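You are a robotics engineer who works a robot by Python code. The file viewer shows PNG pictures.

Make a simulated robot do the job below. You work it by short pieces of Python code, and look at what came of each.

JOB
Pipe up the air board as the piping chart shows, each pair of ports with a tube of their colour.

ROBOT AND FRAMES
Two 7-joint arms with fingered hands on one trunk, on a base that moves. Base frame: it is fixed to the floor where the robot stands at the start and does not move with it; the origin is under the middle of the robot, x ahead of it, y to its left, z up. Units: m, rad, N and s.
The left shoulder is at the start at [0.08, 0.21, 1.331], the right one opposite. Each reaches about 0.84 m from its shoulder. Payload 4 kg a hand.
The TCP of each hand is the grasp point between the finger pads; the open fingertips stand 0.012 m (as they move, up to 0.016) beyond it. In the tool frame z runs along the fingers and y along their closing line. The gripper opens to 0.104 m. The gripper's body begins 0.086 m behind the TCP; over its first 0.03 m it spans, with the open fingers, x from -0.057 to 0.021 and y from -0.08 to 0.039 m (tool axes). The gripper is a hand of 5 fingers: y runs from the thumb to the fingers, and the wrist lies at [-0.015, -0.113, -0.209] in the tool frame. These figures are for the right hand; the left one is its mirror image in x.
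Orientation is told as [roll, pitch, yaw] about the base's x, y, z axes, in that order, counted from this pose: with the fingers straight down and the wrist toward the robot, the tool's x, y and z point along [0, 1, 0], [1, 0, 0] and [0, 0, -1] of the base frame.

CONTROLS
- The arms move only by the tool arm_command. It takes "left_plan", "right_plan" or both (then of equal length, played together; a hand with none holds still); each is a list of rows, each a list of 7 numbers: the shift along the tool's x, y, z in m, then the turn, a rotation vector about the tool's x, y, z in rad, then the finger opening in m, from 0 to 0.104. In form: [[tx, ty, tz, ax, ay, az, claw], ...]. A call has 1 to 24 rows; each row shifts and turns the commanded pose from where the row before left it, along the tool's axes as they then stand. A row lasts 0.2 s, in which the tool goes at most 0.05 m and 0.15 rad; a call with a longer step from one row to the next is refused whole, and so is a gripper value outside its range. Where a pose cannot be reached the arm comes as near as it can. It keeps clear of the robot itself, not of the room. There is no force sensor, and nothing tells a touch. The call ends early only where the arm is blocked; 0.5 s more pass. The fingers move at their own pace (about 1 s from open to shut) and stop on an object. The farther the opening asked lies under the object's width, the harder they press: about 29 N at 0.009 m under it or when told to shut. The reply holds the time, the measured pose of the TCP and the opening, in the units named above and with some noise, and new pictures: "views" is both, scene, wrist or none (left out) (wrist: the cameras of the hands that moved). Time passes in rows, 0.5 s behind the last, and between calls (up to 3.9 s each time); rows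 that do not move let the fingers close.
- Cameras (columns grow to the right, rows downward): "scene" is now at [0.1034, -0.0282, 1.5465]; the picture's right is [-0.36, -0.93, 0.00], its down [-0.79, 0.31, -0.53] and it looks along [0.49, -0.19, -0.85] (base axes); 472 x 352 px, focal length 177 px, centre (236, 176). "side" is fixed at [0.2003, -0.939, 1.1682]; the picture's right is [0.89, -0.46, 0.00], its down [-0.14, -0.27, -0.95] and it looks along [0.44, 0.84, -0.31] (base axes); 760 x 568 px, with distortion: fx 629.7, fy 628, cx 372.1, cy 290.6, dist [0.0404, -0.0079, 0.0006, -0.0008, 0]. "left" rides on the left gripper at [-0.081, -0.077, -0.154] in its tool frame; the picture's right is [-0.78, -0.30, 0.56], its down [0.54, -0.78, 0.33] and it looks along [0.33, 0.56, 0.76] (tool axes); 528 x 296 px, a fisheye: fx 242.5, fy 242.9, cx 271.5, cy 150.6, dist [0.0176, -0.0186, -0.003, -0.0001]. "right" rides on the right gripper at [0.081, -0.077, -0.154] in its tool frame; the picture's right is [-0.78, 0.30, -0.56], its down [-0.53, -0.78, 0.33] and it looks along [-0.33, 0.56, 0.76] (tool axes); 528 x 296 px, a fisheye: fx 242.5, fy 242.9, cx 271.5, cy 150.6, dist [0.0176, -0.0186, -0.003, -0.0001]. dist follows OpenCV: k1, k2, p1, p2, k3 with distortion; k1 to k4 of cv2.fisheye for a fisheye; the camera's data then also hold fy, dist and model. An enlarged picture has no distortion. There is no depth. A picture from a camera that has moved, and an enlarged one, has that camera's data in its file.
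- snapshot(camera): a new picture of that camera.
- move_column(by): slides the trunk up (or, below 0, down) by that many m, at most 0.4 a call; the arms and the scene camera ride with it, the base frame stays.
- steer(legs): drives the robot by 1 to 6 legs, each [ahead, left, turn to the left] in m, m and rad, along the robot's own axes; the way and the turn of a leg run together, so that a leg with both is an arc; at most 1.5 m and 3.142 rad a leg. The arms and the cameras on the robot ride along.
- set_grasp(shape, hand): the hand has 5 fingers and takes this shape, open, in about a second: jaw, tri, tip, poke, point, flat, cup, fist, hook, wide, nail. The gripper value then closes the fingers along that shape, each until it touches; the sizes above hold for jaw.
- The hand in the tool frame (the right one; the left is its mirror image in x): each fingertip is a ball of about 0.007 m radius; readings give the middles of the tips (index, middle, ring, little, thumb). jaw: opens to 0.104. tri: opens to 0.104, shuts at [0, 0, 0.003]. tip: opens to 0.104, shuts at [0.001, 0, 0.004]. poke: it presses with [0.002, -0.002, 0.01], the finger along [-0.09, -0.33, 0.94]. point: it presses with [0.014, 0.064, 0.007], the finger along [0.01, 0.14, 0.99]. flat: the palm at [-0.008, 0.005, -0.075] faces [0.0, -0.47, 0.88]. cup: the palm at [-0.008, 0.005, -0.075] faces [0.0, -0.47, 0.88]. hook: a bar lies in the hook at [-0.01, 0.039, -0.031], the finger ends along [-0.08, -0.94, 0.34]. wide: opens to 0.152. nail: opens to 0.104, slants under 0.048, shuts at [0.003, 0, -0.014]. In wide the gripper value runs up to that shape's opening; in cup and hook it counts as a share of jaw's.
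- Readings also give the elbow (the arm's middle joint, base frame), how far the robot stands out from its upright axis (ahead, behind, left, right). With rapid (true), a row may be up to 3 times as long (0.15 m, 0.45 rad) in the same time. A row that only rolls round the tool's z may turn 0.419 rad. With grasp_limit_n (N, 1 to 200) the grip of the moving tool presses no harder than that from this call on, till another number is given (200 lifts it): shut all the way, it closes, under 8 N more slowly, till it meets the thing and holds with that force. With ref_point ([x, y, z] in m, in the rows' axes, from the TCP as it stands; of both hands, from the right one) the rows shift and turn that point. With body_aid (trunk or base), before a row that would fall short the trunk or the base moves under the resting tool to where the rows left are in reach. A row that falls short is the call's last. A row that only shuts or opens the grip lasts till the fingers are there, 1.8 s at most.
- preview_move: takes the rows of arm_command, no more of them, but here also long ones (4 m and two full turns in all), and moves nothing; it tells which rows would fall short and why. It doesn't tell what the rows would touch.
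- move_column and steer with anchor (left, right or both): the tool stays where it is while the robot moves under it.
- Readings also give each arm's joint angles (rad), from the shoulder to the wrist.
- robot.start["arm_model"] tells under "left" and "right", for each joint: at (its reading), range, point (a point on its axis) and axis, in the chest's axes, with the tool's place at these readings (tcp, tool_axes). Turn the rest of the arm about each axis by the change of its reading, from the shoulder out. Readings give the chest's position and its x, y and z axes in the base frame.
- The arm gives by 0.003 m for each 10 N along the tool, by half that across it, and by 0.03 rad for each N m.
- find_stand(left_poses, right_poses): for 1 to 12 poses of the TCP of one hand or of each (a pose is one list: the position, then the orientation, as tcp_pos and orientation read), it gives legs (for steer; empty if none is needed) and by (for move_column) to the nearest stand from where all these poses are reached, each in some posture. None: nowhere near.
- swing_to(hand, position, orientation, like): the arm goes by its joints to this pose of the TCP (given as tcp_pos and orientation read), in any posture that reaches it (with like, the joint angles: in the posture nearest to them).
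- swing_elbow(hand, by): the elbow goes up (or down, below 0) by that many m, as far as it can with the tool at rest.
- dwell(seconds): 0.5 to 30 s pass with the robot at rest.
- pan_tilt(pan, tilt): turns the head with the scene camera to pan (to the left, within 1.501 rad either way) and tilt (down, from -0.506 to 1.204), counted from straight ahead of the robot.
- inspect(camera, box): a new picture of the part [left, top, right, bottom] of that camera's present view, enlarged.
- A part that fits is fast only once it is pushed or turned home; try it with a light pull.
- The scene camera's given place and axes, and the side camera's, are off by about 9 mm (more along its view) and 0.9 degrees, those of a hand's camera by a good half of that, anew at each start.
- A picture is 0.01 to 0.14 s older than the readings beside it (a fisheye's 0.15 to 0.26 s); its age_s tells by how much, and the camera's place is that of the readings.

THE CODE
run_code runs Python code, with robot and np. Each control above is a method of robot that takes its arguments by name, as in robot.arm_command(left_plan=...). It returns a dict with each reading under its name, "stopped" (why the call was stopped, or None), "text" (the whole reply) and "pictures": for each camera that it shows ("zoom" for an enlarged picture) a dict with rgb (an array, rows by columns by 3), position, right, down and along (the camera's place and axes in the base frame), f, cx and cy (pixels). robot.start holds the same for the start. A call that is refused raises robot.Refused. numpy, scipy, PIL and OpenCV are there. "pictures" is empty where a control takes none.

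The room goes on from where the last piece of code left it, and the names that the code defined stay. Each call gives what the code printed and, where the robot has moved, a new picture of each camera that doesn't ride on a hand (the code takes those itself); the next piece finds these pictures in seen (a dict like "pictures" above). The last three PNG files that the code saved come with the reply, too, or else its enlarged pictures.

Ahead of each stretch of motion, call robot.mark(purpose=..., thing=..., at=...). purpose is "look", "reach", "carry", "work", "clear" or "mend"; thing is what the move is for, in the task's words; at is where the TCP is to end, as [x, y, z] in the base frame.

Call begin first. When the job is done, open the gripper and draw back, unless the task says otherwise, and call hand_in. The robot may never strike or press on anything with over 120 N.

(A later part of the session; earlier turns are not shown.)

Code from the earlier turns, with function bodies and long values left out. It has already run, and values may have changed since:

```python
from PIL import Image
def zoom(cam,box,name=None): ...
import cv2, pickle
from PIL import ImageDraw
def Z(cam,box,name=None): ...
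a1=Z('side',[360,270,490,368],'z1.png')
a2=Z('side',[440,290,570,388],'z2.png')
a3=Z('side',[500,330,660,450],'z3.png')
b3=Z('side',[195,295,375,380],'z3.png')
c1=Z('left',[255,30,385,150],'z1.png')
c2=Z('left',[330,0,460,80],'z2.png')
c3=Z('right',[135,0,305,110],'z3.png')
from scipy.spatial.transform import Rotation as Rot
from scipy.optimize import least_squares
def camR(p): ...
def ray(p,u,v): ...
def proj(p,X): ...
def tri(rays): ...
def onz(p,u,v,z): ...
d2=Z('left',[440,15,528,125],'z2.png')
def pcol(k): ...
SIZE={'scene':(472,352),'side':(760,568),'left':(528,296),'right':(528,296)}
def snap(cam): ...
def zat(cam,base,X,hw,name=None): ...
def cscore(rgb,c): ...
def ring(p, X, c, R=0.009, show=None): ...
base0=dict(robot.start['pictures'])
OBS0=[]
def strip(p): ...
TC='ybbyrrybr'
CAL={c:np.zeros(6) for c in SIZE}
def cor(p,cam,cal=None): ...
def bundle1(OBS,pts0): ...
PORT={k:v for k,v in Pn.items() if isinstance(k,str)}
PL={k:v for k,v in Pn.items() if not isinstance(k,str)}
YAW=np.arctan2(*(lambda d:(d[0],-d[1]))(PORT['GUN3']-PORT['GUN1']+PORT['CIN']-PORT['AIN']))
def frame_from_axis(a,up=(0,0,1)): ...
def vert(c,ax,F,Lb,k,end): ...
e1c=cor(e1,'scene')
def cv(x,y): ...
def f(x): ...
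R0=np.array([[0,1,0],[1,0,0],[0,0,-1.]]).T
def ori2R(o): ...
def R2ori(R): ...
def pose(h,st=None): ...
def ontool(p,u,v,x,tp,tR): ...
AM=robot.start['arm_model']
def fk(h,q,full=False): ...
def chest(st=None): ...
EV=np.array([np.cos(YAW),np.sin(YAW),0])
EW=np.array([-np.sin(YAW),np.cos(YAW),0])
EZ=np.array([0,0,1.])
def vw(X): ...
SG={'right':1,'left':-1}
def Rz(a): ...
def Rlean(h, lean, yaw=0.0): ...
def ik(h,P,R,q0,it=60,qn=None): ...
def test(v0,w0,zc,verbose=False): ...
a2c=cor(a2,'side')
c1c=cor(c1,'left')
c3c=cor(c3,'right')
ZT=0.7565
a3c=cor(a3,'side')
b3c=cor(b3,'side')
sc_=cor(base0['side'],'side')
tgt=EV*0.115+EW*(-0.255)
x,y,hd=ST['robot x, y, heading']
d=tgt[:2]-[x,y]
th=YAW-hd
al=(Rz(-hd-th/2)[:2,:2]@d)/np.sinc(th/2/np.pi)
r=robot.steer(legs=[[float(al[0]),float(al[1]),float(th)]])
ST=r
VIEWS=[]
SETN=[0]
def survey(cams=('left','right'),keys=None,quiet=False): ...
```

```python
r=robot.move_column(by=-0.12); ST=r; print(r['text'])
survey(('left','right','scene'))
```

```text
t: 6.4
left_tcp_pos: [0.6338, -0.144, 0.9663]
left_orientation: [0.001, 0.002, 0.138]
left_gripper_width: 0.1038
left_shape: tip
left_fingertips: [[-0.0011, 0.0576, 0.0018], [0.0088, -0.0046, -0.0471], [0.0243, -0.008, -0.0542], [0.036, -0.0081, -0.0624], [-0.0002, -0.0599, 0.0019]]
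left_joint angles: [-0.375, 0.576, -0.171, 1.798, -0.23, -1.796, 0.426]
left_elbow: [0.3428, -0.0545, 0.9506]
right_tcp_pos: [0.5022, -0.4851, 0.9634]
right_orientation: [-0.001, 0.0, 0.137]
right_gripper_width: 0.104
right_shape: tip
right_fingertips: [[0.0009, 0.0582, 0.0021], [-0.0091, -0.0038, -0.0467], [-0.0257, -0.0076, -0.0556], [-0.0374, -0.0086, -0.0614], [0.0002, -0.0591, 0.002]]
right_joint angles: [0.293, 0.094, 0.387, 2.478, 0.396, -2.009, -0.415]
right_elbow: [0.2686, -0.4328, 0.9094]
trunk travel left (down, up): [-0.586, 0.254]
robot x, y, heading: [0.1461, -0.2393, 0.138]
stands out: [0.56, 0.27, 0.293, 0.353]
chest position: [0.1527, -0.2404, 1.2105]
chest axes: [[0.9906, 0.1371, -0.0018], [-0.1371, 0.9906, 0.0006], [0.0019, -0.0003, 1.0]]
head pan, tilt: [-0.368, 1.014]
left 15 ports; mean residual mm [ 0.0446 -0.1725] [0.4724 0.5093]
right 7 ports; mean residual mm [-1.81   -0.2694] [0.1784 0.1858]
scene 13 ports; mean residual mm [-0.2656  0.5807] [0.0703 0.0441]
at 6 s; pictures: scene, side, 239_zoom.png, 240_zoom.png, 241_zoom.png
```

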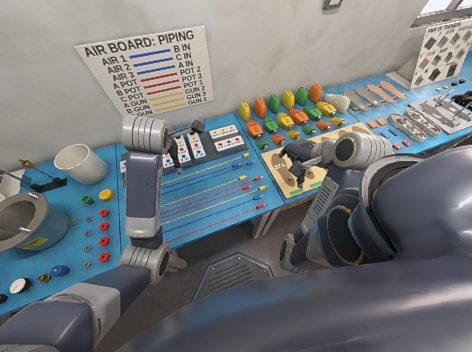

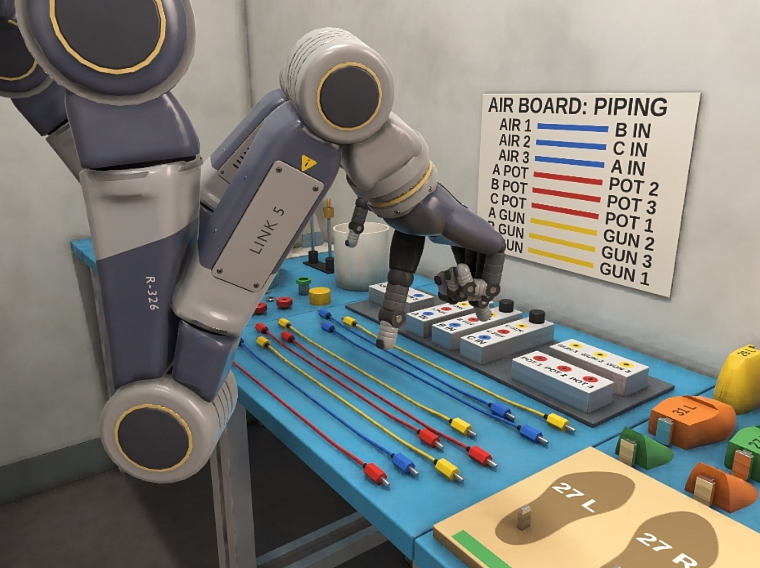

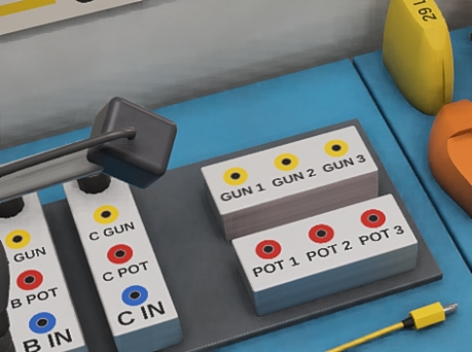

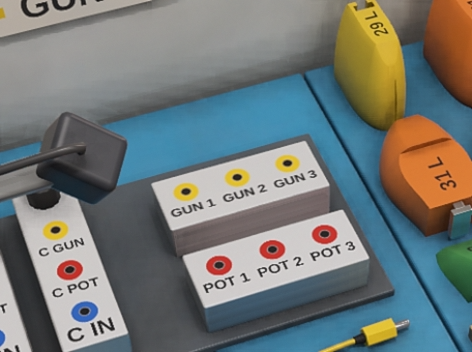

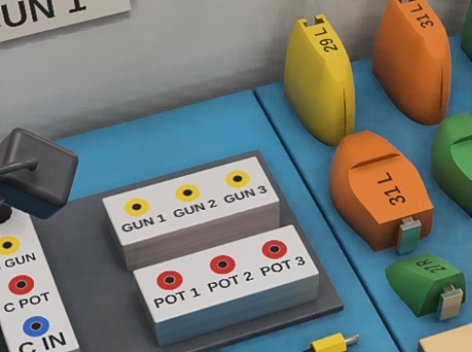

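```python
def bundle2(verbose=True):
    # mounts of all cameras, a small pose error per picture set, the board as a rigid thing
    cams=list(SIZE); sets=sorted({(v[0],v[1]) for v in VIEWS if v[0]!='side'})
    sig={'scene':(.009,.016),'side':(.009,.016),'left':(.005,.009),'right':(.005,.009)}
    cen=np.mean(list(PORT.values()),0)
    grp={}
    for cam,s,k,p,uv in VIEWS: grp.setdefault((cam,s),[]).append((k,p,uv))
    G=[]
    for (cam,s),L in grp.items():
        p=L[0][1]; G.append((cam,s,np.array(p['position']),camR(p),np.array([PORT[k] for k,_,_ in L]),np.array([[(uv[0]-q['cx'])/q['f'],(uv[1]-q['cy'])/q['f']] for _,q,uv in L]),np.array([q['f'] for _,q,_ in L])))
    def f(x):
        r=[]; T=x[24:27]; Rb=Rz(x[27]); sc=1+x[28]
        for cam,s,pos,R,X,xy,ff in G:
            i=cams.index(cam); c=x[6*i:6*i+6].copy()
            if cam!='side': j=sets.index((cam,s)); c=c+x[29+6*j:35+6*j]
            cc=((X-cen)@Rb.T*sc+cen+T-(pos+R@c[:3]))@(R@Rot.from_rotvec(c[3:]).as_matrix())
            r.append(((cc[:,:2]/cc[:,2:]-xy)*ff[:,None]/0.6).ravel())
        for i,c in enumerate(cams): r+=[x[6*i:6*i+3]/sig[c][0],x[6*i+3:6*i+6]/sig[c][1]]
        r.append((x[29:].reshape(-1,6)/[.0003,.0003,.0003,.001,.001,.001]).ravel())
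        return np.concatenate(r)
    x0=np.r_[np.concatenate([CAL[c] for c in cams]),np.zeros(5+6*len(sets))]
    s=least_squares(f,x0,loss='soft_l1',x_scale=0.001); x=s.x
    cov=np.linalg.inv(s.jac.T@s.jac); sd=np.sqrt(np.diag(cov))
    for i,c in enumerate(cams): CAL[c]=x[6*i:6*i+6].copy()
    for D in(PORT,PL):
        for k in D: D[k]=Rz(x[27])@(D[k]-cen)*(1+x[28])+cen+x[24:27]
    if verbose:
        print('rms',np.sqrt(np.mean(s.fun[:2*len(VIEWS)]**2)),'board shift',x[24:29],'sd',sd[24:29])
        for i,c in enumerate(cams): print(c,CAL[c],sd[6*i:6*i+6])
        print('set errs rms',np.sqrt(np.mean(x[29:].reshape(-1,6)**2,0)))
VIEWS+=[(cam,0,k,p,uv) for cam,k,p,uv in OBS0 if cam!='side']
bundle2()
GP={'right':np.array([0.0005,0,0.003]),'left':np.array([-0.0005,0,0.003])}
LEAN=np.radians(55); TILT=np.radians(8)
def Rpick(h,pin,lean=LEAN,tilt=TILT):
    s=SG[h]; psi=np.arctan2(pin[1],pin[0])+s*np.pi/2
    return Rz(psi)@Rot.from_rotvec([0,tilt,0]).as_matrix()@Rot.from_rotvec([-s*lean,0,0]).as_matrix()@R0
def sstep(x): x=np.clip(x,0,1); return x*x*(3-2*x)
def bez(C,s):
    C=[np.array(c,float) for c in C]
    while len(C)>1: C=[a*(1-s)+b*s for a,b in zip(C,C[1:])]
    return C[0]
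CMD={h:pose(h) for h in SG}; GRIP={h:0.104 for h in SG}
def path(h,P1,R1,g1=None,via=(),rs=(0,1),gs=(0,1),start=None):
    P0_,R0_=start or CMD[h]; g0=GRIP[h]; g1=g0 if g1 is None else g1
    rv=Rot.from_matrix(R0_.T@R1).as_rotvec(); C=[P0_,*via,P1]
    lin=lambda s,a:np.clip((s-a[0])/(a[1]-a[0]),0,1)
    return lambda s:(bez(C,s),R0_@Rot.from_rotvec(rv*lin(s,rs)).as_matrix(),g0+(g1-g0)*lin(s,gs))
def rows(fn,ss):
    out=[];P,R,_=fn(0.)
    for s in ss:
        P2,R2,g=fn(s); out.append([*map(float,R.T@(P2-P)),*map(float,Rot.from_matrix(R.T@R2).as_rotvec()),float(np.clip(g,0,0.104))]); P,R=P2,R2
    return out
def timing(fns,vmax=0.04,wmax=0.135,nmin=1):
    S=np.linspace(0,1,201); cost=np.zeros(200)+1e-6
    for fn in fns.values():
        r=np.array(rows(fn,S[1:])); cost=np.maximum(cost,np.maximum(np.linalg.norm(r[:,:3],axis=1)/vmax,np.linalg.norm(r[:,3:6],axis=1)/wmax))
    cum=np.r_[0,np.cumsum(cost)]; n=max(nmin,int(np.ceil(cum[-1]+(1.0 if cum[-1]>1.5 else 0))))
    w=np.ones(n)
    if n>2: w[0]=0.6; w[-1]=0.4
    return np.interp(np.cumsum(w)/w.sum()*cum[-1],cum,S)
def go(fns,vmax=0.04,wmax=0.135,nmin=1,preview=False,hold=0,**kw):
    global ST
    ss=list(timing(fns,vmax,wmax,nmin))+[1.]*hold; plans={h:rows(fn,ss) for h,fn in fns.items()}
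    if preview:
        print(len(ss),'rows:',robot.preview_move(**{h+'_plan':p[:24] for h,p in plans.items()})['text']); return
    for i in range(0,len(ss),24):
        r=robot.arm_command(**{h+'_plan':p[i:i+24] for h,p in plans.items()},**kw); ST=r
        if r['stopped']: break
    for h,fn in fns.items():
        P,R,g=fn(1.); CMD[h]=(P,R); GRIP[h]=g; p,q=pose(h)
        print(h,len(ss),'rows; at',vw(p),'err mm',np.round(vw(p-P)*1000,1),'rot',np.round(Rot.from_matrix(q@R.T).as_rotvec(),3),'open',r[h+'_gripper_width'],'q',r[h+'_joint angles'])
    if r['stopped']:
        print('STOPPED',r['stopped'])
        for h in fns: CMD[h]=pose(h)
    return r
END={'left':'L','right':'R'}
PIN={}
for i in range(9):
    a=PL[i,'L']-PL[i,'R']; a[2]=0; a/=np.linalg.norm(a); PIN[i,'L']=a; PIN[i,'R']=-a
def pickpose(h,i,up=0.003,back=0.002):
    k=(i,END[h]); R=Rpick(h,PIN[k]); return PL[k]-PIN[k]*back+EZ*up-R@GP[h],R
fn={}
for h in SG:
    P,R=pickpose(h,0); print(h,P,R2ori(R),R.T@PIN[0,END[h]])
    fn[h]=path(h,P+EZ*0.04,R,0.022,via=[P+EZ*0.13])
go(fn,preview=True)
```

```text
rms 0.2857355638094073 board shift [-0.0029 -0.0028  0.002  -0.002  -0.004 ] sd [0.0028 0.0028 0.0036 0.0025 0.002 ]
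scene [ 0.0025  0.0072  0.0058 -0.0145  0.0004  0.0023] [0.0041 0.0042 0.0036 0.0027 0.0028 0.0024]
side [ 0.0001  0.0016  0.0033  0.0041 -0.0022  0.005 ] [0.0046 0.0036 0.0042 0.0008 0.0025 0.0012]
left [-0.0009  0.0001  0.0005 -0.005  -0.0015  0.0061] [0.0031 0.0033 0.0033 0.0018 0.0013 0.0021]
right [ 0.0067  0.0022 -0.0019 -0.0016  0.0015  0.0117] [0.0038 0.0033 0.0033 0.0017 0.0013 0.0021]
set errs rms [0.0003 0.0001 0.0006 0.0004 0.0003 0.0005]
right [ 0.7318 -0.4128  0.7708] [-0.9599  0.1396  0.1642] [-0.5736  0.      0.8192]
left [0.6587 0.0281 0.7707] [0.9599 0.1396 0.1642] [ 0.5736 -0.      0.8192]
10 rows: every row is in reach
left fingertips at the last pose, as now bent (base frame): [[0.714, 0.039, 0.8], [0.664, -0.004, 0.845], [0.662, -0.002, 0.863], [0.664, -0.001, 0.876], [0.599, 0.02, 0.817]]
right fingertips at the last pose, as now bent (base frame): [[0.787, -0.404, 0.8], [0.725, -0.379, 0.844], [0.725, -0.382, 0.862], [0.727, -0.383, 0.876], [0.672, -0.424, 0.817]]
at 6 s; pictures: scene, side
```

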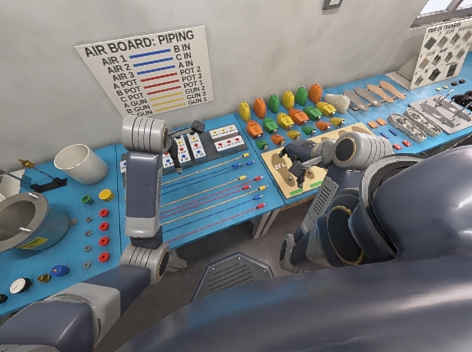

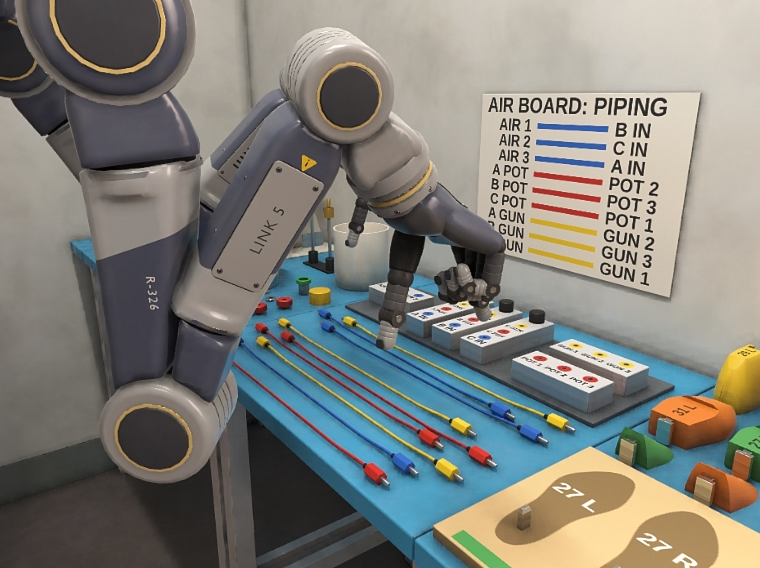

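```python
a3c=cor(a3,'side'); a1c=cor(a1,'side'); zp=PORT['POT1'][2]
print('POT block',[vw(onz(a3c,*q,zp)) for q in[(424,297),(63,139),(541,241)]],'AIR',[vw(onz(a1c,*q,zp)) for q in[(290,191),(55,93)]],'A',[vw(onz(a1c,*q,zp)) for q in[(374,298),(271,252)]])
print(vw(PL[0,'R']),vw(PL[0,'L']))
robot.mark(purpose='reach',thing='yellow tube plugs',at=[float(a) for a in pickpose('right',0)[0]])
r=go(fn)
survey(('left','right','scene'))
Image.fromarray(np.vstack([snap('left')['rgb'],snap('right')['rgb']])).resize((1056,1184),Image.LANCZOS).save('z1.png')
print(r['left_fingertips'],r['right_fingertips'])
```

```text
POT block [array([ 0.7102, -0.5261,  0.7979]), array([ 0.7106, -0.3973,  0.7979]), array([ 0.7653, -0.5241,  0.7979])] AIR [array([ 0.7492, -0.1161,  0.7979]), array([0.7498, 0.0121, 0.7979])] A [array([ 0.7087, -0.2049,  0.7979]), array([ 0.7092, -0.1567,  0.7979])]
[ 0.6662 -0.5158  0.7657] [ 0.6557 -0.0606  0.7656]
right 10 rows; at [ 0.6646 -0.5138  0.8092] err mm [-1.9 -2.3 -1.6] rot [ 0.001 -0.001  0.002] open 0.0195 q [-0.175, 0.374, -0.192, 1.246, -0.895, -1.297, 0.047]
left 10 rows; at [ 0.6566 -0.0627  0.8101] err mm [ 0.5  2.  -0.6] rot [-0.005  0.002 -0.004] open 0.0203 q [-0.192, 0.464, -0.403, 1.155, -0.822, -1.492, 0.211]
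left 2 ports; mean residual mm [0.1988 0.9191] [0.0021 0.1294]
right 5 ports; mean residual mm [0.9119 1.1665] [0.1468 0.1969]
scene 14 ports; mean residual mm [ 0.1366 -0.107 ] [0.1133 0.0645]
[[-0.0003, 0.0169, 0.0041], [0.0088, -0.0046, -0.0471], [0.0252, -0.0076, -0.0541], [0.0373, -0.0085, -0.0624], [0.0007, -0.0189, 0.003]] [[-0.0001, 0.0183, 0.004], [-0.0091, -0.0038, -0.0467], [-0.0242, -0.0071, -0.0557], [-0.0365, -0.0074, -0.0621], [-0.0008, -0.0193, 0.0034]]
at 10 s; pictures: scene, side, z1.png
```

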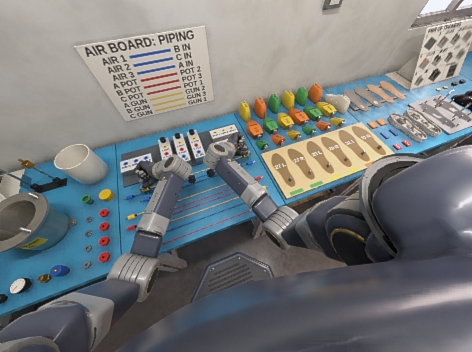

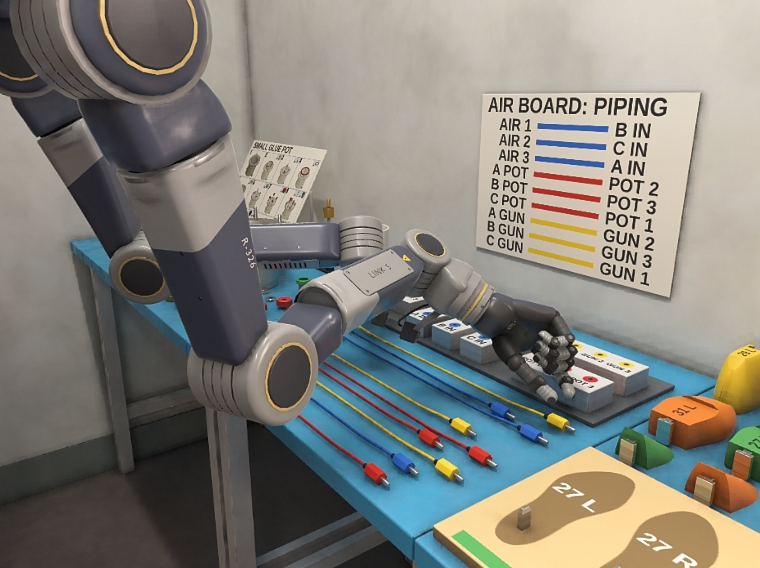

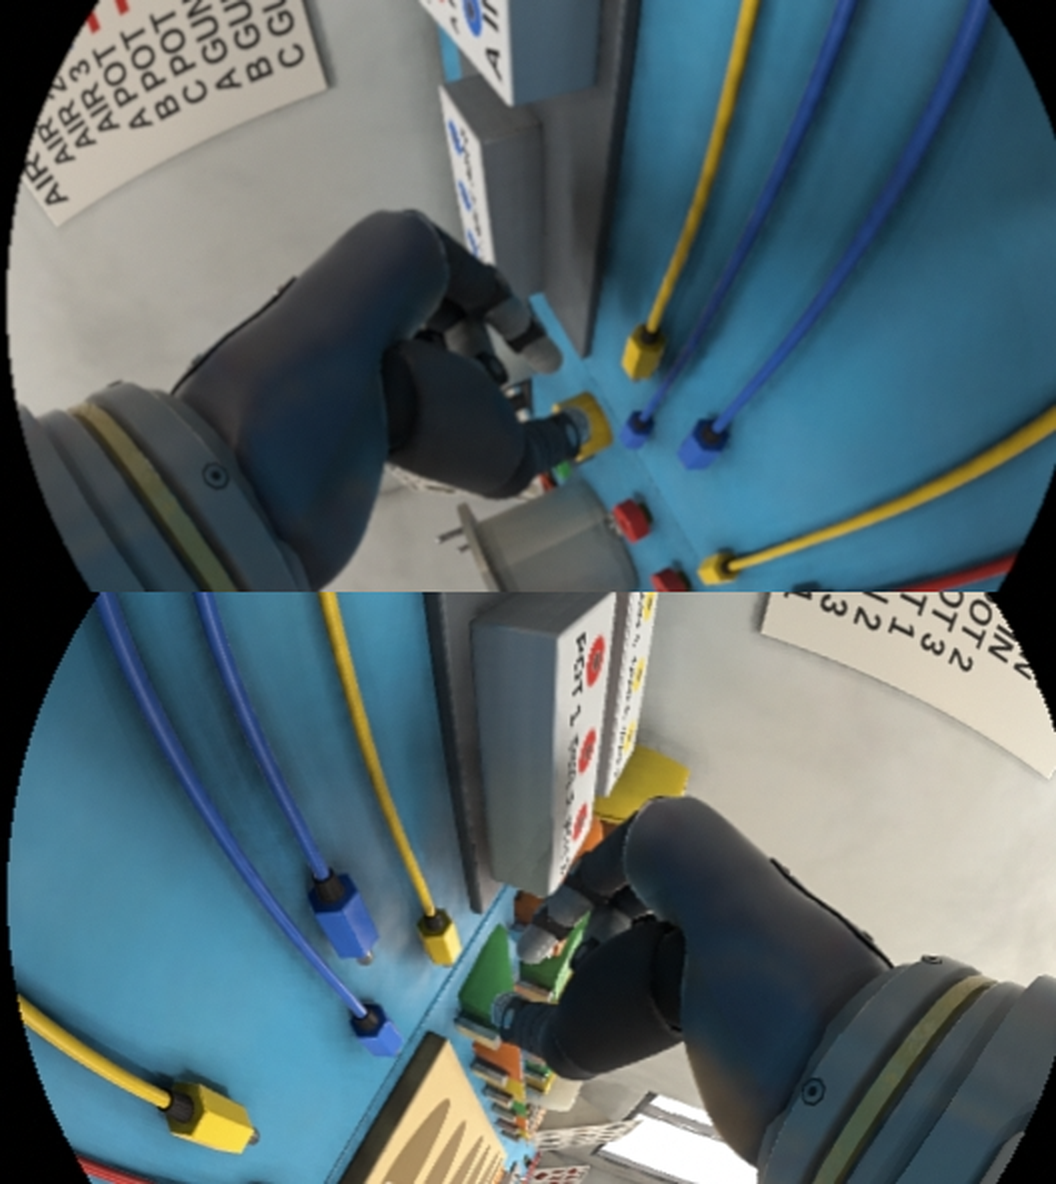

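```python
from scipy.ndimage import map_coordinates, distance_transform_edt
from scipy.spatial import ConvexHull
# nominal camera mount, to read the TCP from any hand picture
MOUNT={}
for h in SG:
    p=robot.start['pictures'][h]; P,R=pose(h,robot.start); MOUNT[h]=(R.T@(p['position']-P),R.T@camR(p))
def tcp_from(p,h):
    R=camR(p)@MOUNT[h][1].T; return np.array(p['position'])-R@MOUNT[h][0],R
for h in SG:
    print(h,MOUNT[h][0]); P,R=tcp_from(snap(h),h); print(vw(P-CMD[h][0])*1000,Rot.from_matrix(R@CMD[h][1].T).as_rotvec())
FL,LB,LP=0.014,0.023,0.014
def hexv(c,R):
    an=np.arange(6)*np.pi/3; r=FL/np.sqrt(3)
    return np.array([c+R@[r*np.cos(a),r*np.sin(a),e*LB/2] for e in(-1,1) for a in an])
def lyingR(pin): y=EZ; return np.array([np.cross(y,pin),y,pin]).T
def pmask(rgb,c):
    a=cv2.GaussianBlur(rgb.astype(np.float32),(0,0),0.7); R,G,B=a[...,0],a[...,1],a[...,2]; m=a.max(2)+8
    if c=='y': return (np.minimum(R,G*1.25)-B)/m>0.33
    if c=='r': return (R-np.maximum(G,B))/m>0.3
    return ((B-G)/m>0.31)&((B-R)/m>0.4)
def sdf(rgb,c):
    m=pmask(rgb,c); return np.where(m,0.5-distance_transform_edt(m),distance_transform_edt(~m)-0.5)
def silh(pc,c,R,n=8):
    V=hexv(c,R); uv=proj(pc,V); hv=ConvexHull(uv).vertices
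    t=((np.arange(n)+.5)/n)[:,None]
    L=(V-c)@R; return np.concatenate([L[a]*(1-t)+L[b]*t for a,b in zip(hv,np.roll(hv,-1))])
def overlay(pc,c,R,scale=1,extra=()):
    im=Image.fromarray(pc['rgb']); im=im.resize((int(im.width*scale),int(im.height*scale)),Image.BICUBIC); d=ImageDraw.Draw(im)
    S=lambda X:[tuple((q+.5)*scale-.5) for q in np.atleast_2d(proj(pc,X))]
    V=hexv(c,R); uv=proj(pc,V); hv=ConvexHull(uv).vertices; d.line(S(V[np.r_[hv,hv[0]]]),fill='lime')
    an=np.linspace(0,2*np.pi,25)
    for r_,z in((.003,LB/2+LP-.0015),(.002,LB/2+LP)):
        d.line(S(c+np.c_[r_*np.cos(an),r_*np.sin(an),0*an+z]@R.T),fill='magenta')
    for X,r_ in extra:
        u,v=S(X)[0]; rp=r_*pc['f']*scale/((X-pc['position'])@pc['along']); d.ellipse([u-rp,v-rp,u+rp,v+rp],outline='cyan')
    return im
def shiftfit(pc,c,R,col):
    D=sdf(pc['rgb'],col); uv=proj(pc,c+silh(pc,c,R)@R.T); m=proj(pc,c); best=None
    size=np.ptp(uv,axis=0).min()
    f=lambda x:map_coordinates(D,((uv-m)*(1+x[2])+m+x[:2])[:,::-1].T,order=1,mode='nearest')
    g=np.linspace(-.6,.6,13)*size
    x0=min(([a,b,0] for a in g for b in g),key=lambda x:np.minimum(np.abs(f(np.array(x))),size*.2).sum())
    s=least_squares(f,x0,loss='cauchy',f_scale=1.0,x_scale=[1,1,.02])
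    return m+s.x[:2],s.x[2],np.mean(np.abs(s.fun)<1.5)
def plugsurvey(cams,keys,sid,show=None):
    ims=[]
    for cam in cams:
        b=cor(snap(cam),cam)
        for k in keys:
            X=PL[k]; c=(X-b['position'])@camR(b)
            if c[2]<0.45*np.linalg.norm(c): continue
            u,v=proj(b,X)
            if not(10<u<SIZE[cam][0]-10 and 10<v<SIZE[cam][1]-10): continue
            hw={'side':62,'scene':38}.get(cam,max(26,int(242*0.026/np.linalg.norm(c))))
            p=zat(cam,b,X,hw); pc=cor(p,cam); R=lyingR(PIN[k])
            uv,sc,inl=shiftfit(pc,X,R,TC[k[0]])
            ok=inl>0.7 and abs(sc)<0.08
            print(cam,k,'mm',np.round((uv-proj(pc,X))/p['f']*c[2]*1000,2),'scale %.3f inl %.2f'%(sc,inl),ok)
            if ok: PVIEWS.append((cam,sid,k,strip(p),uv))
            if show and k in show: ims.append(overlay(pc,X,R))
    return ims
def sheet(ims,name,cols=3):
    w=max(i.width for i in ims);h=max(i.height for i in ims); n=len(ims); S=Image.new('RGB',(w*min(cols,n),h*((n+cols-1)//cols)))
    for j,i in enumerate(ims): S.paste(i,(w*(j%cols),h*(j//cols)))
    S.save(name)
PVIEWS=[]
ims=plugsurvey(('left','right','side','scene'),list(PL),SETN[0],show=[(0,'L'),(0,'R')]); sheet(ims,'z1.png',2)
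```

```text
right [ 0.0799 -0.077  -0.1544]
[-0.1867 -0.2348 -3.8438] [0.0031 0.0002 0.0039]
left [-0.0819 -0.0766 -0.1534]
[1.7763 0.0458 0.5413] [-0.0048  0.0023 -0.0043]
left (0, 'L') mm [-0.57 -0.23] scale -0.031 inl 0.67 False
left (1, 'L') mm [-0.57 -1.45] scale -0.016 inl 0.77 True
left (2, 'L') mm [-1.2  -1.69] scale -0.022 inl 0.69 False
left (3, 'L') mm [-0.6  -1.26] scale -0.035 inl 0.92 True
right (0, 'R') mm [ 1.76 -0.72] scale -0.034 inl 0.62 False
right (1, 'R') mm [ 2.03 -0.46] scale -0.024 inl 0.78 True
right (2, 'R') mm [ 1.86 -0.71] scale -0.045 inl 0.66 False
right (3, 'R') mm [ 3.12 -1.4 ] scale -0.055 inl 0.80 True
side (0, 'L') mm [23.83 12.29] scale -1.242 inl 0.61 False
side (1, 'L') mm [82.   60.03] scale 0.337 inl 0.39 False
side (2, 'L') mm [46.94 11.74] scale -1.000 inl 1.00 False
side (3, 'L') mm [  7.04 -29.19] scale -0.973 inl 1.00 False
side (4, 'L') mm [-17.8  -63.58] scale 1.083 inl 0.11 False
side (5, 'L') mm [ 26.18 -50.9 ] scale -1.000 inl 1.00 False
side (6, 'L') mm [30.64 10.34] scale -0.763 inl 0.50 False
side (7, 'L') mm [-193.49 -160.57] scale -6.965 inl 1.00 False
side (8, 'L') mm [168.51 -70.11] scale -0.516 inl 0.38 False
side (0, 'R') mm [ 0.02 -0.13] scale -0.008 inl 0.84 True
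side (1, 'R') mm [-0.23  0.17] scale -0.000 inl 0.80 True
side (2, 'R') mm [-0.2   0.13] scale -0.002 inl 0.92 True
side (3, 'R') mm [-0.26 -0.2 ] scale -0.021 inl 0.72 True
side (4, 'R') mm [-0.18  0.04] scale -0.017 inl 0.69 False
side (5, 'R') mm [-0.02 -0.34] scale -0.016 inl 0.75 True
side (6, 'R') mm [-0.29 -0.17] scale -0.017 inl 0.62 False
side (7, 'R') mm [-0.17 -0.09] scale -0.007 inl 0.91 True
side (8, 'R') mm [-0.29 -0.13] scale -0.019 inl 0.66 False
scene (0, 'L') mm [2.75 0.58] scale -0.232 inl 0.75 False
scene (1, 'L') mm [ 0.5  -0.62] scale 0.009 inl 0.91 True
scene (2, 'L') mm [-0.59 -1.29] scale -0.002 inl 0.84 True
scene (3, 'L') mm [ 0.28 -0.07] scale -0.008 inl 0.92 True
scene (4, 'L') mm [-53.88  44.2 ] scale -1.000 inl 1.00 False
scene (5, 'L') mm [ 0.06 -0.3 ] scale -0.015 inl 0.88 True
scene (6, 'L') mm [-28.55 -55.14] scale -1.000 inl 1.00 False
scene (7, 'L') mm [116.74 -41.49] scale -0.740 inl 0.78 False
scene (8, 'L') mm [-30.98 -82.05] scale -0.100 inl 0.86 False
scene (0, 'R') mm [-3.75  3.93] scale -0.407 inl 0.80 False
scene (1, 'R') mm [28.71  5.2 ] scale -1.000 inl 1.00 False
scene (2, 'R') mm [-0.45 -0.15] scale -0.004 inl 0.92 True
scene (3, 'R') mm [-106.81   41.56] scale -1.000 inl 1.00 False
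scene (4, 'R') mm [ 0.38 -0.12] scale -0.047 inl 1.00 True
scene (5, 'R') mm [-54.72  21.59] scale -1.000 inl 1.00 False
scene (6, 'R') mm [ 4.52 -6.85] scale -0.652 inl 0.84 False
scene (7, 'R') mm [-85.97  32.61] scale -1.293 inl 0.78 False
scene (8, 'R') mm [-47.12  16.22] scale -1.000 inl 1.00 False
at 10 s; pictures: z1.png
```

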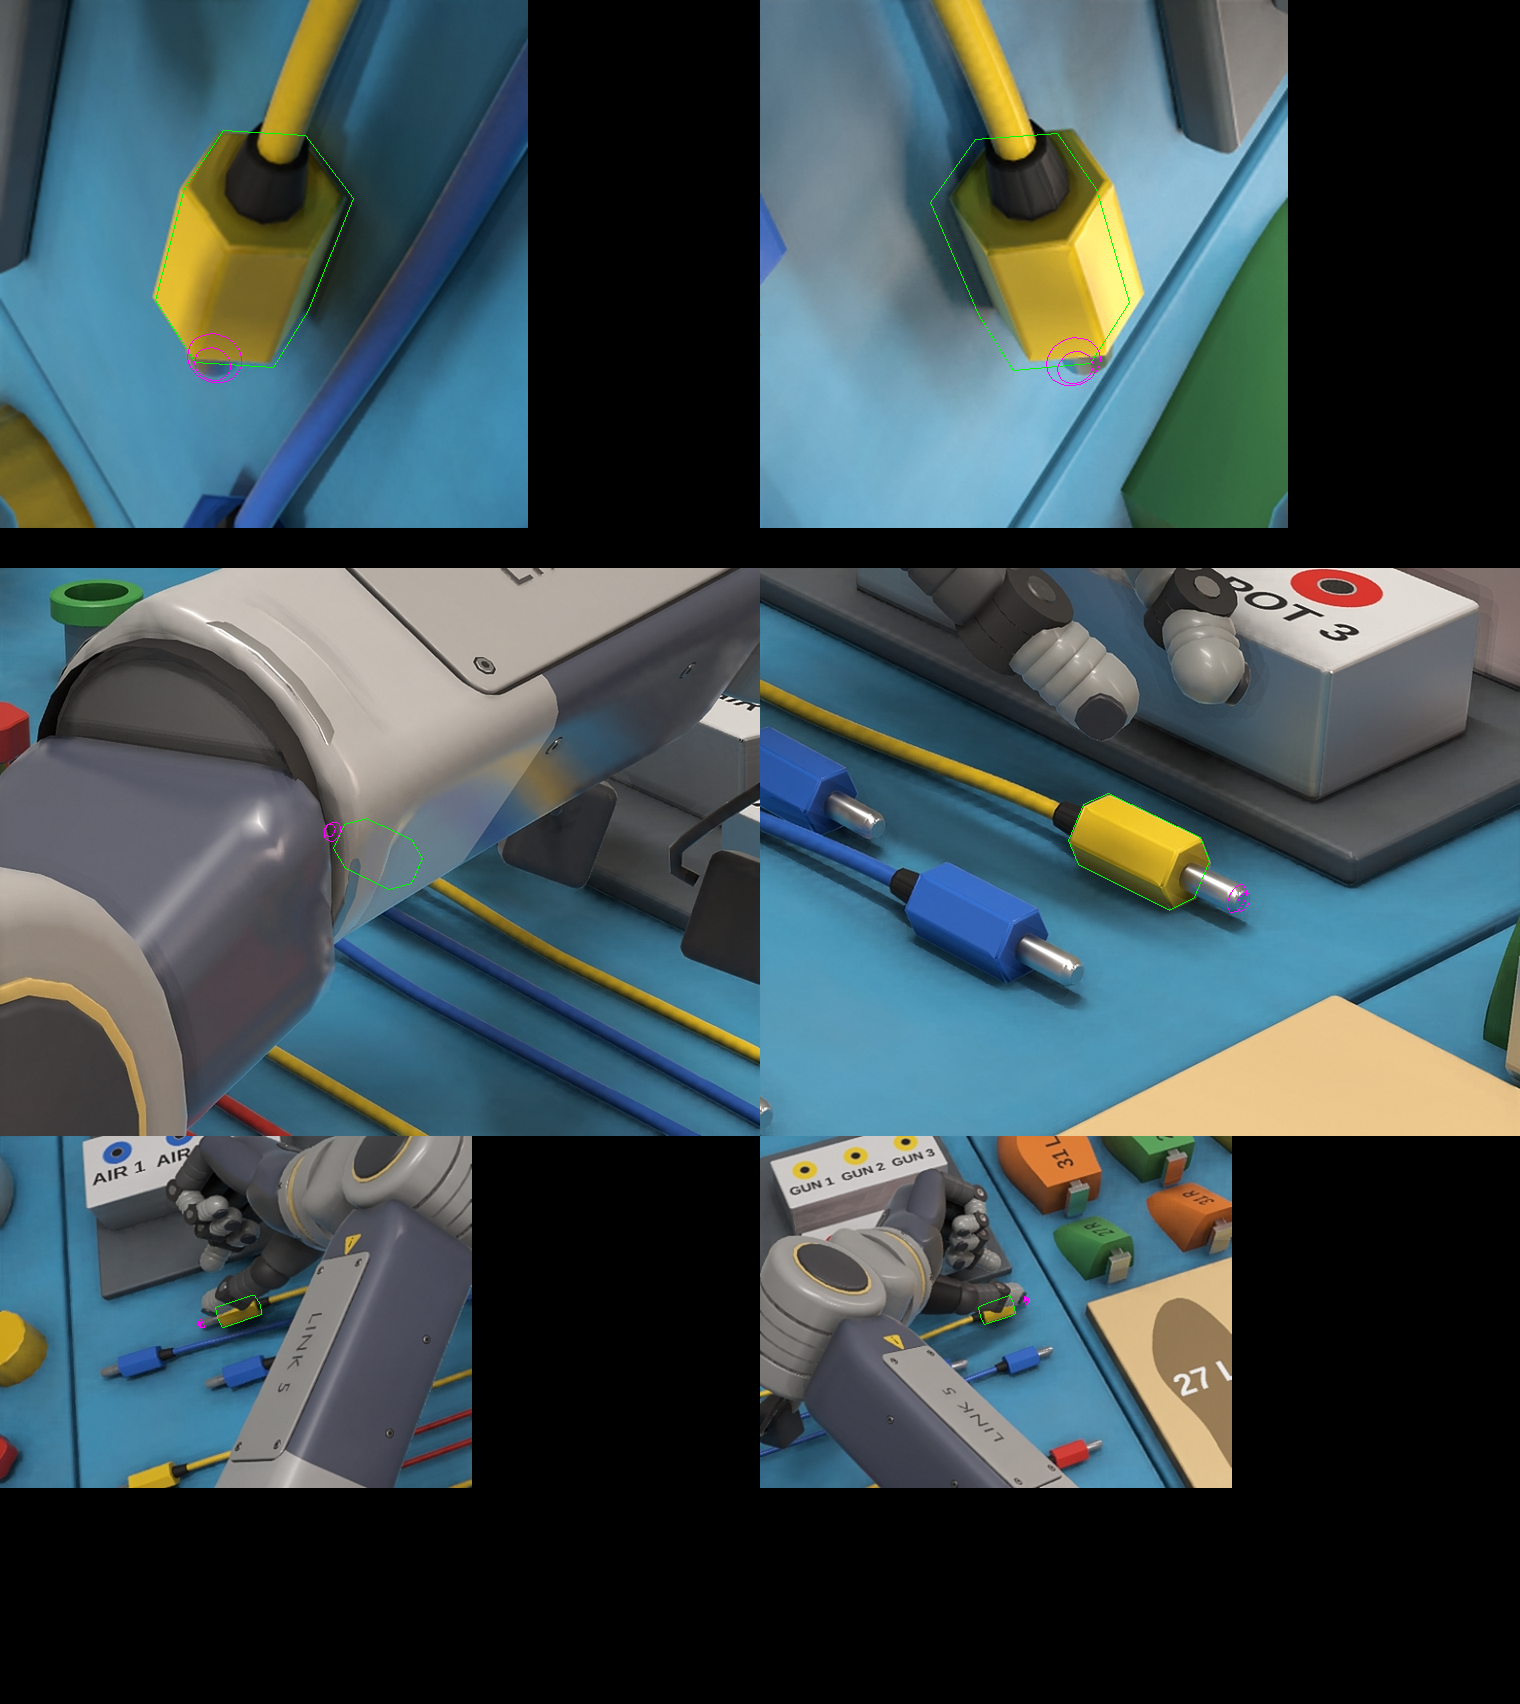

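```python
r=robot.dwell(seconds=0.5); ST=r; print(r['t'])
for h in SG:
    P,R=pose(h); p=snap(h); print(h,'reading-cmd',vw(P-CMD[h][0])*1000,Rot.from_matrix(R@CMD[h][1].T).as_rotvec(),'mount',R.T@(p['position']-P),Rot.from_matrix(R.T@camR(p)@MOUNT[h][1].T).as_rotvec(),r[h+'_gripper_width'],r[h+'_joint angles'])
print(r['chest position'],r['chest axes'],r['robot x, y, heading'])
```

```text
10.1
right reading-cmd [-1.7938 -2.2746 -1.6911] [ 0.0012 -0.0015  0.0017] mount [ 0.0822 -0.0753 -0.155 ] [-0.0009  0.0016 -0.0028] 0.0228 [-0.175, 0.374, -0.192, 1.246, -0.895, -1.297, 0.047]
left reading-cmd [ 0.5898  2.1114 -0.5781] [-0.0052  0.0016 -0.0045] mount [-0.082  -0.0755 -0.1558] [0.0008 0.0005 0.0003] 0.0217 [-0.192, 0.464, -0.403, 1.155, -0.822, -1.492, 0.211]
[0.1538, -0.2388, 1.2108] [[0.9905, 0.1371, -0.0025], [-0.1371, 0.9906, 0.0001], [0.0025, 0.0002, 1.0]] [0.1461, -0.2393, 0.138]
at 10 s; pictures: scene, side
```

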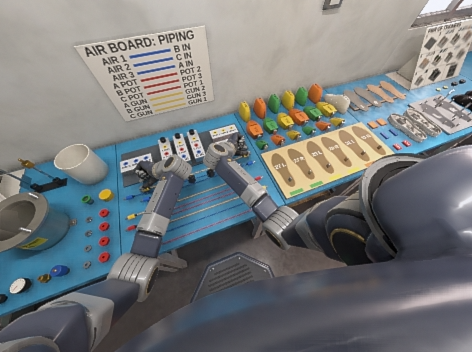

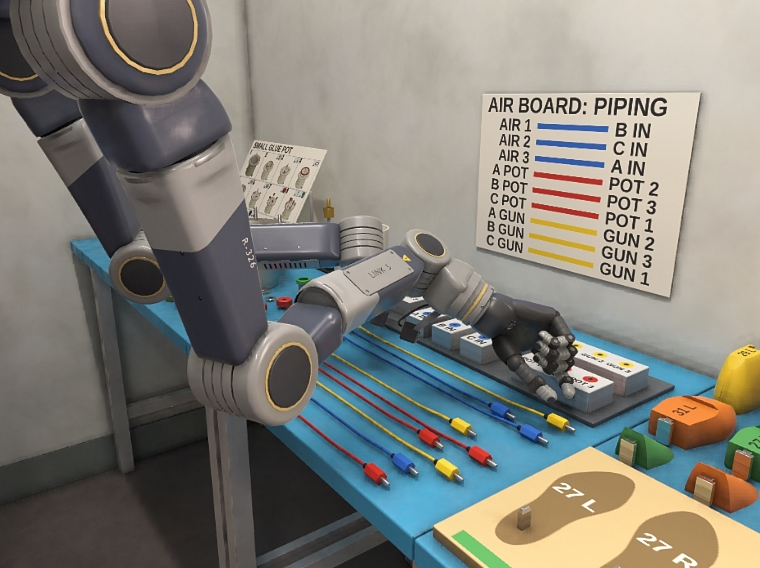

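```python
def tips(h,PR=None,st=None):
    st=st or ST; P,R=PR or pose(h,st); f=np.array(st[h+'_fingertips']); return P+f@R.T
def circ(im,pc,X,r_,col,scale=1):
    d=ImageDraw.Draw(im); X=np.array(X); o=X-pc['position']; o/=np.linalg.norm(o); a=np.cross(o,[.3,.5,.8]); a/=np.linalg.norm(a); b=np.cross(o,a)
    an=np.linspace(0,2*np.pi,33); d.line([tuple((q+.5)*scale-.5) for q in proj(pc,X+r_*(np.outer(np.cos(an),a)+np.outer(np.sin(an),b)))],fill=col)
for h in SG: MOUNT[h]=(np.array([0.081*SG[h],-0.077,-0.154]),MOUNT[h][1])
def gam(rgb,g=0.6): return (255*(rgb/255.)**g).astype(np.uint8)
ims=[]
for cam,h in(('side','right'),('right','right'),('left','left'),('scene','left')):
    b=cor(snap(cam),cam); T=tips(h); T2=tips(h,tcp_from(snap(h),h))
    p=zat(cam,b,(T[0]+T[4])/2,{'side':62,'scene':38}.get(cam,48)); pc=cor(p,cam); sc=2 if cam=='scene' else 1.4
    im=Image.fromarray(gam(p['rgb'])); im=im.resize((int(im.width*sc),int(im.height*sc)),Image.BICUBIC)
    for j in(0,4): circ(im,pc,T[j],0.007,'lime',sc); circ(im,pc,T2[j],0.007,'red',sc)
    ims.append(im)
sheet(ims,'z1.png',2); print(ST['left_fingertips'],ST['right_fingertips'])
```

```text
[[0.0001, 0.0179, 0.004], [0.0088, -0.0046, -0.0471], [0.0252, -0.0076, -0.0541], [0.0373, -0.0085, -0.0624], [0.0007, -0.0189, 0.003]] [[-0.0001, 0.0183, 0.004], [-0.0091, -0.0038, -0.0467], [-0.0242, -0.0071, -0.0557], [-0.0365, -0.0074, -0.0621], [-0.0008, -0.0193, 0.0034]]
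at 10 s; pictures: none, as the robot has not moved
```

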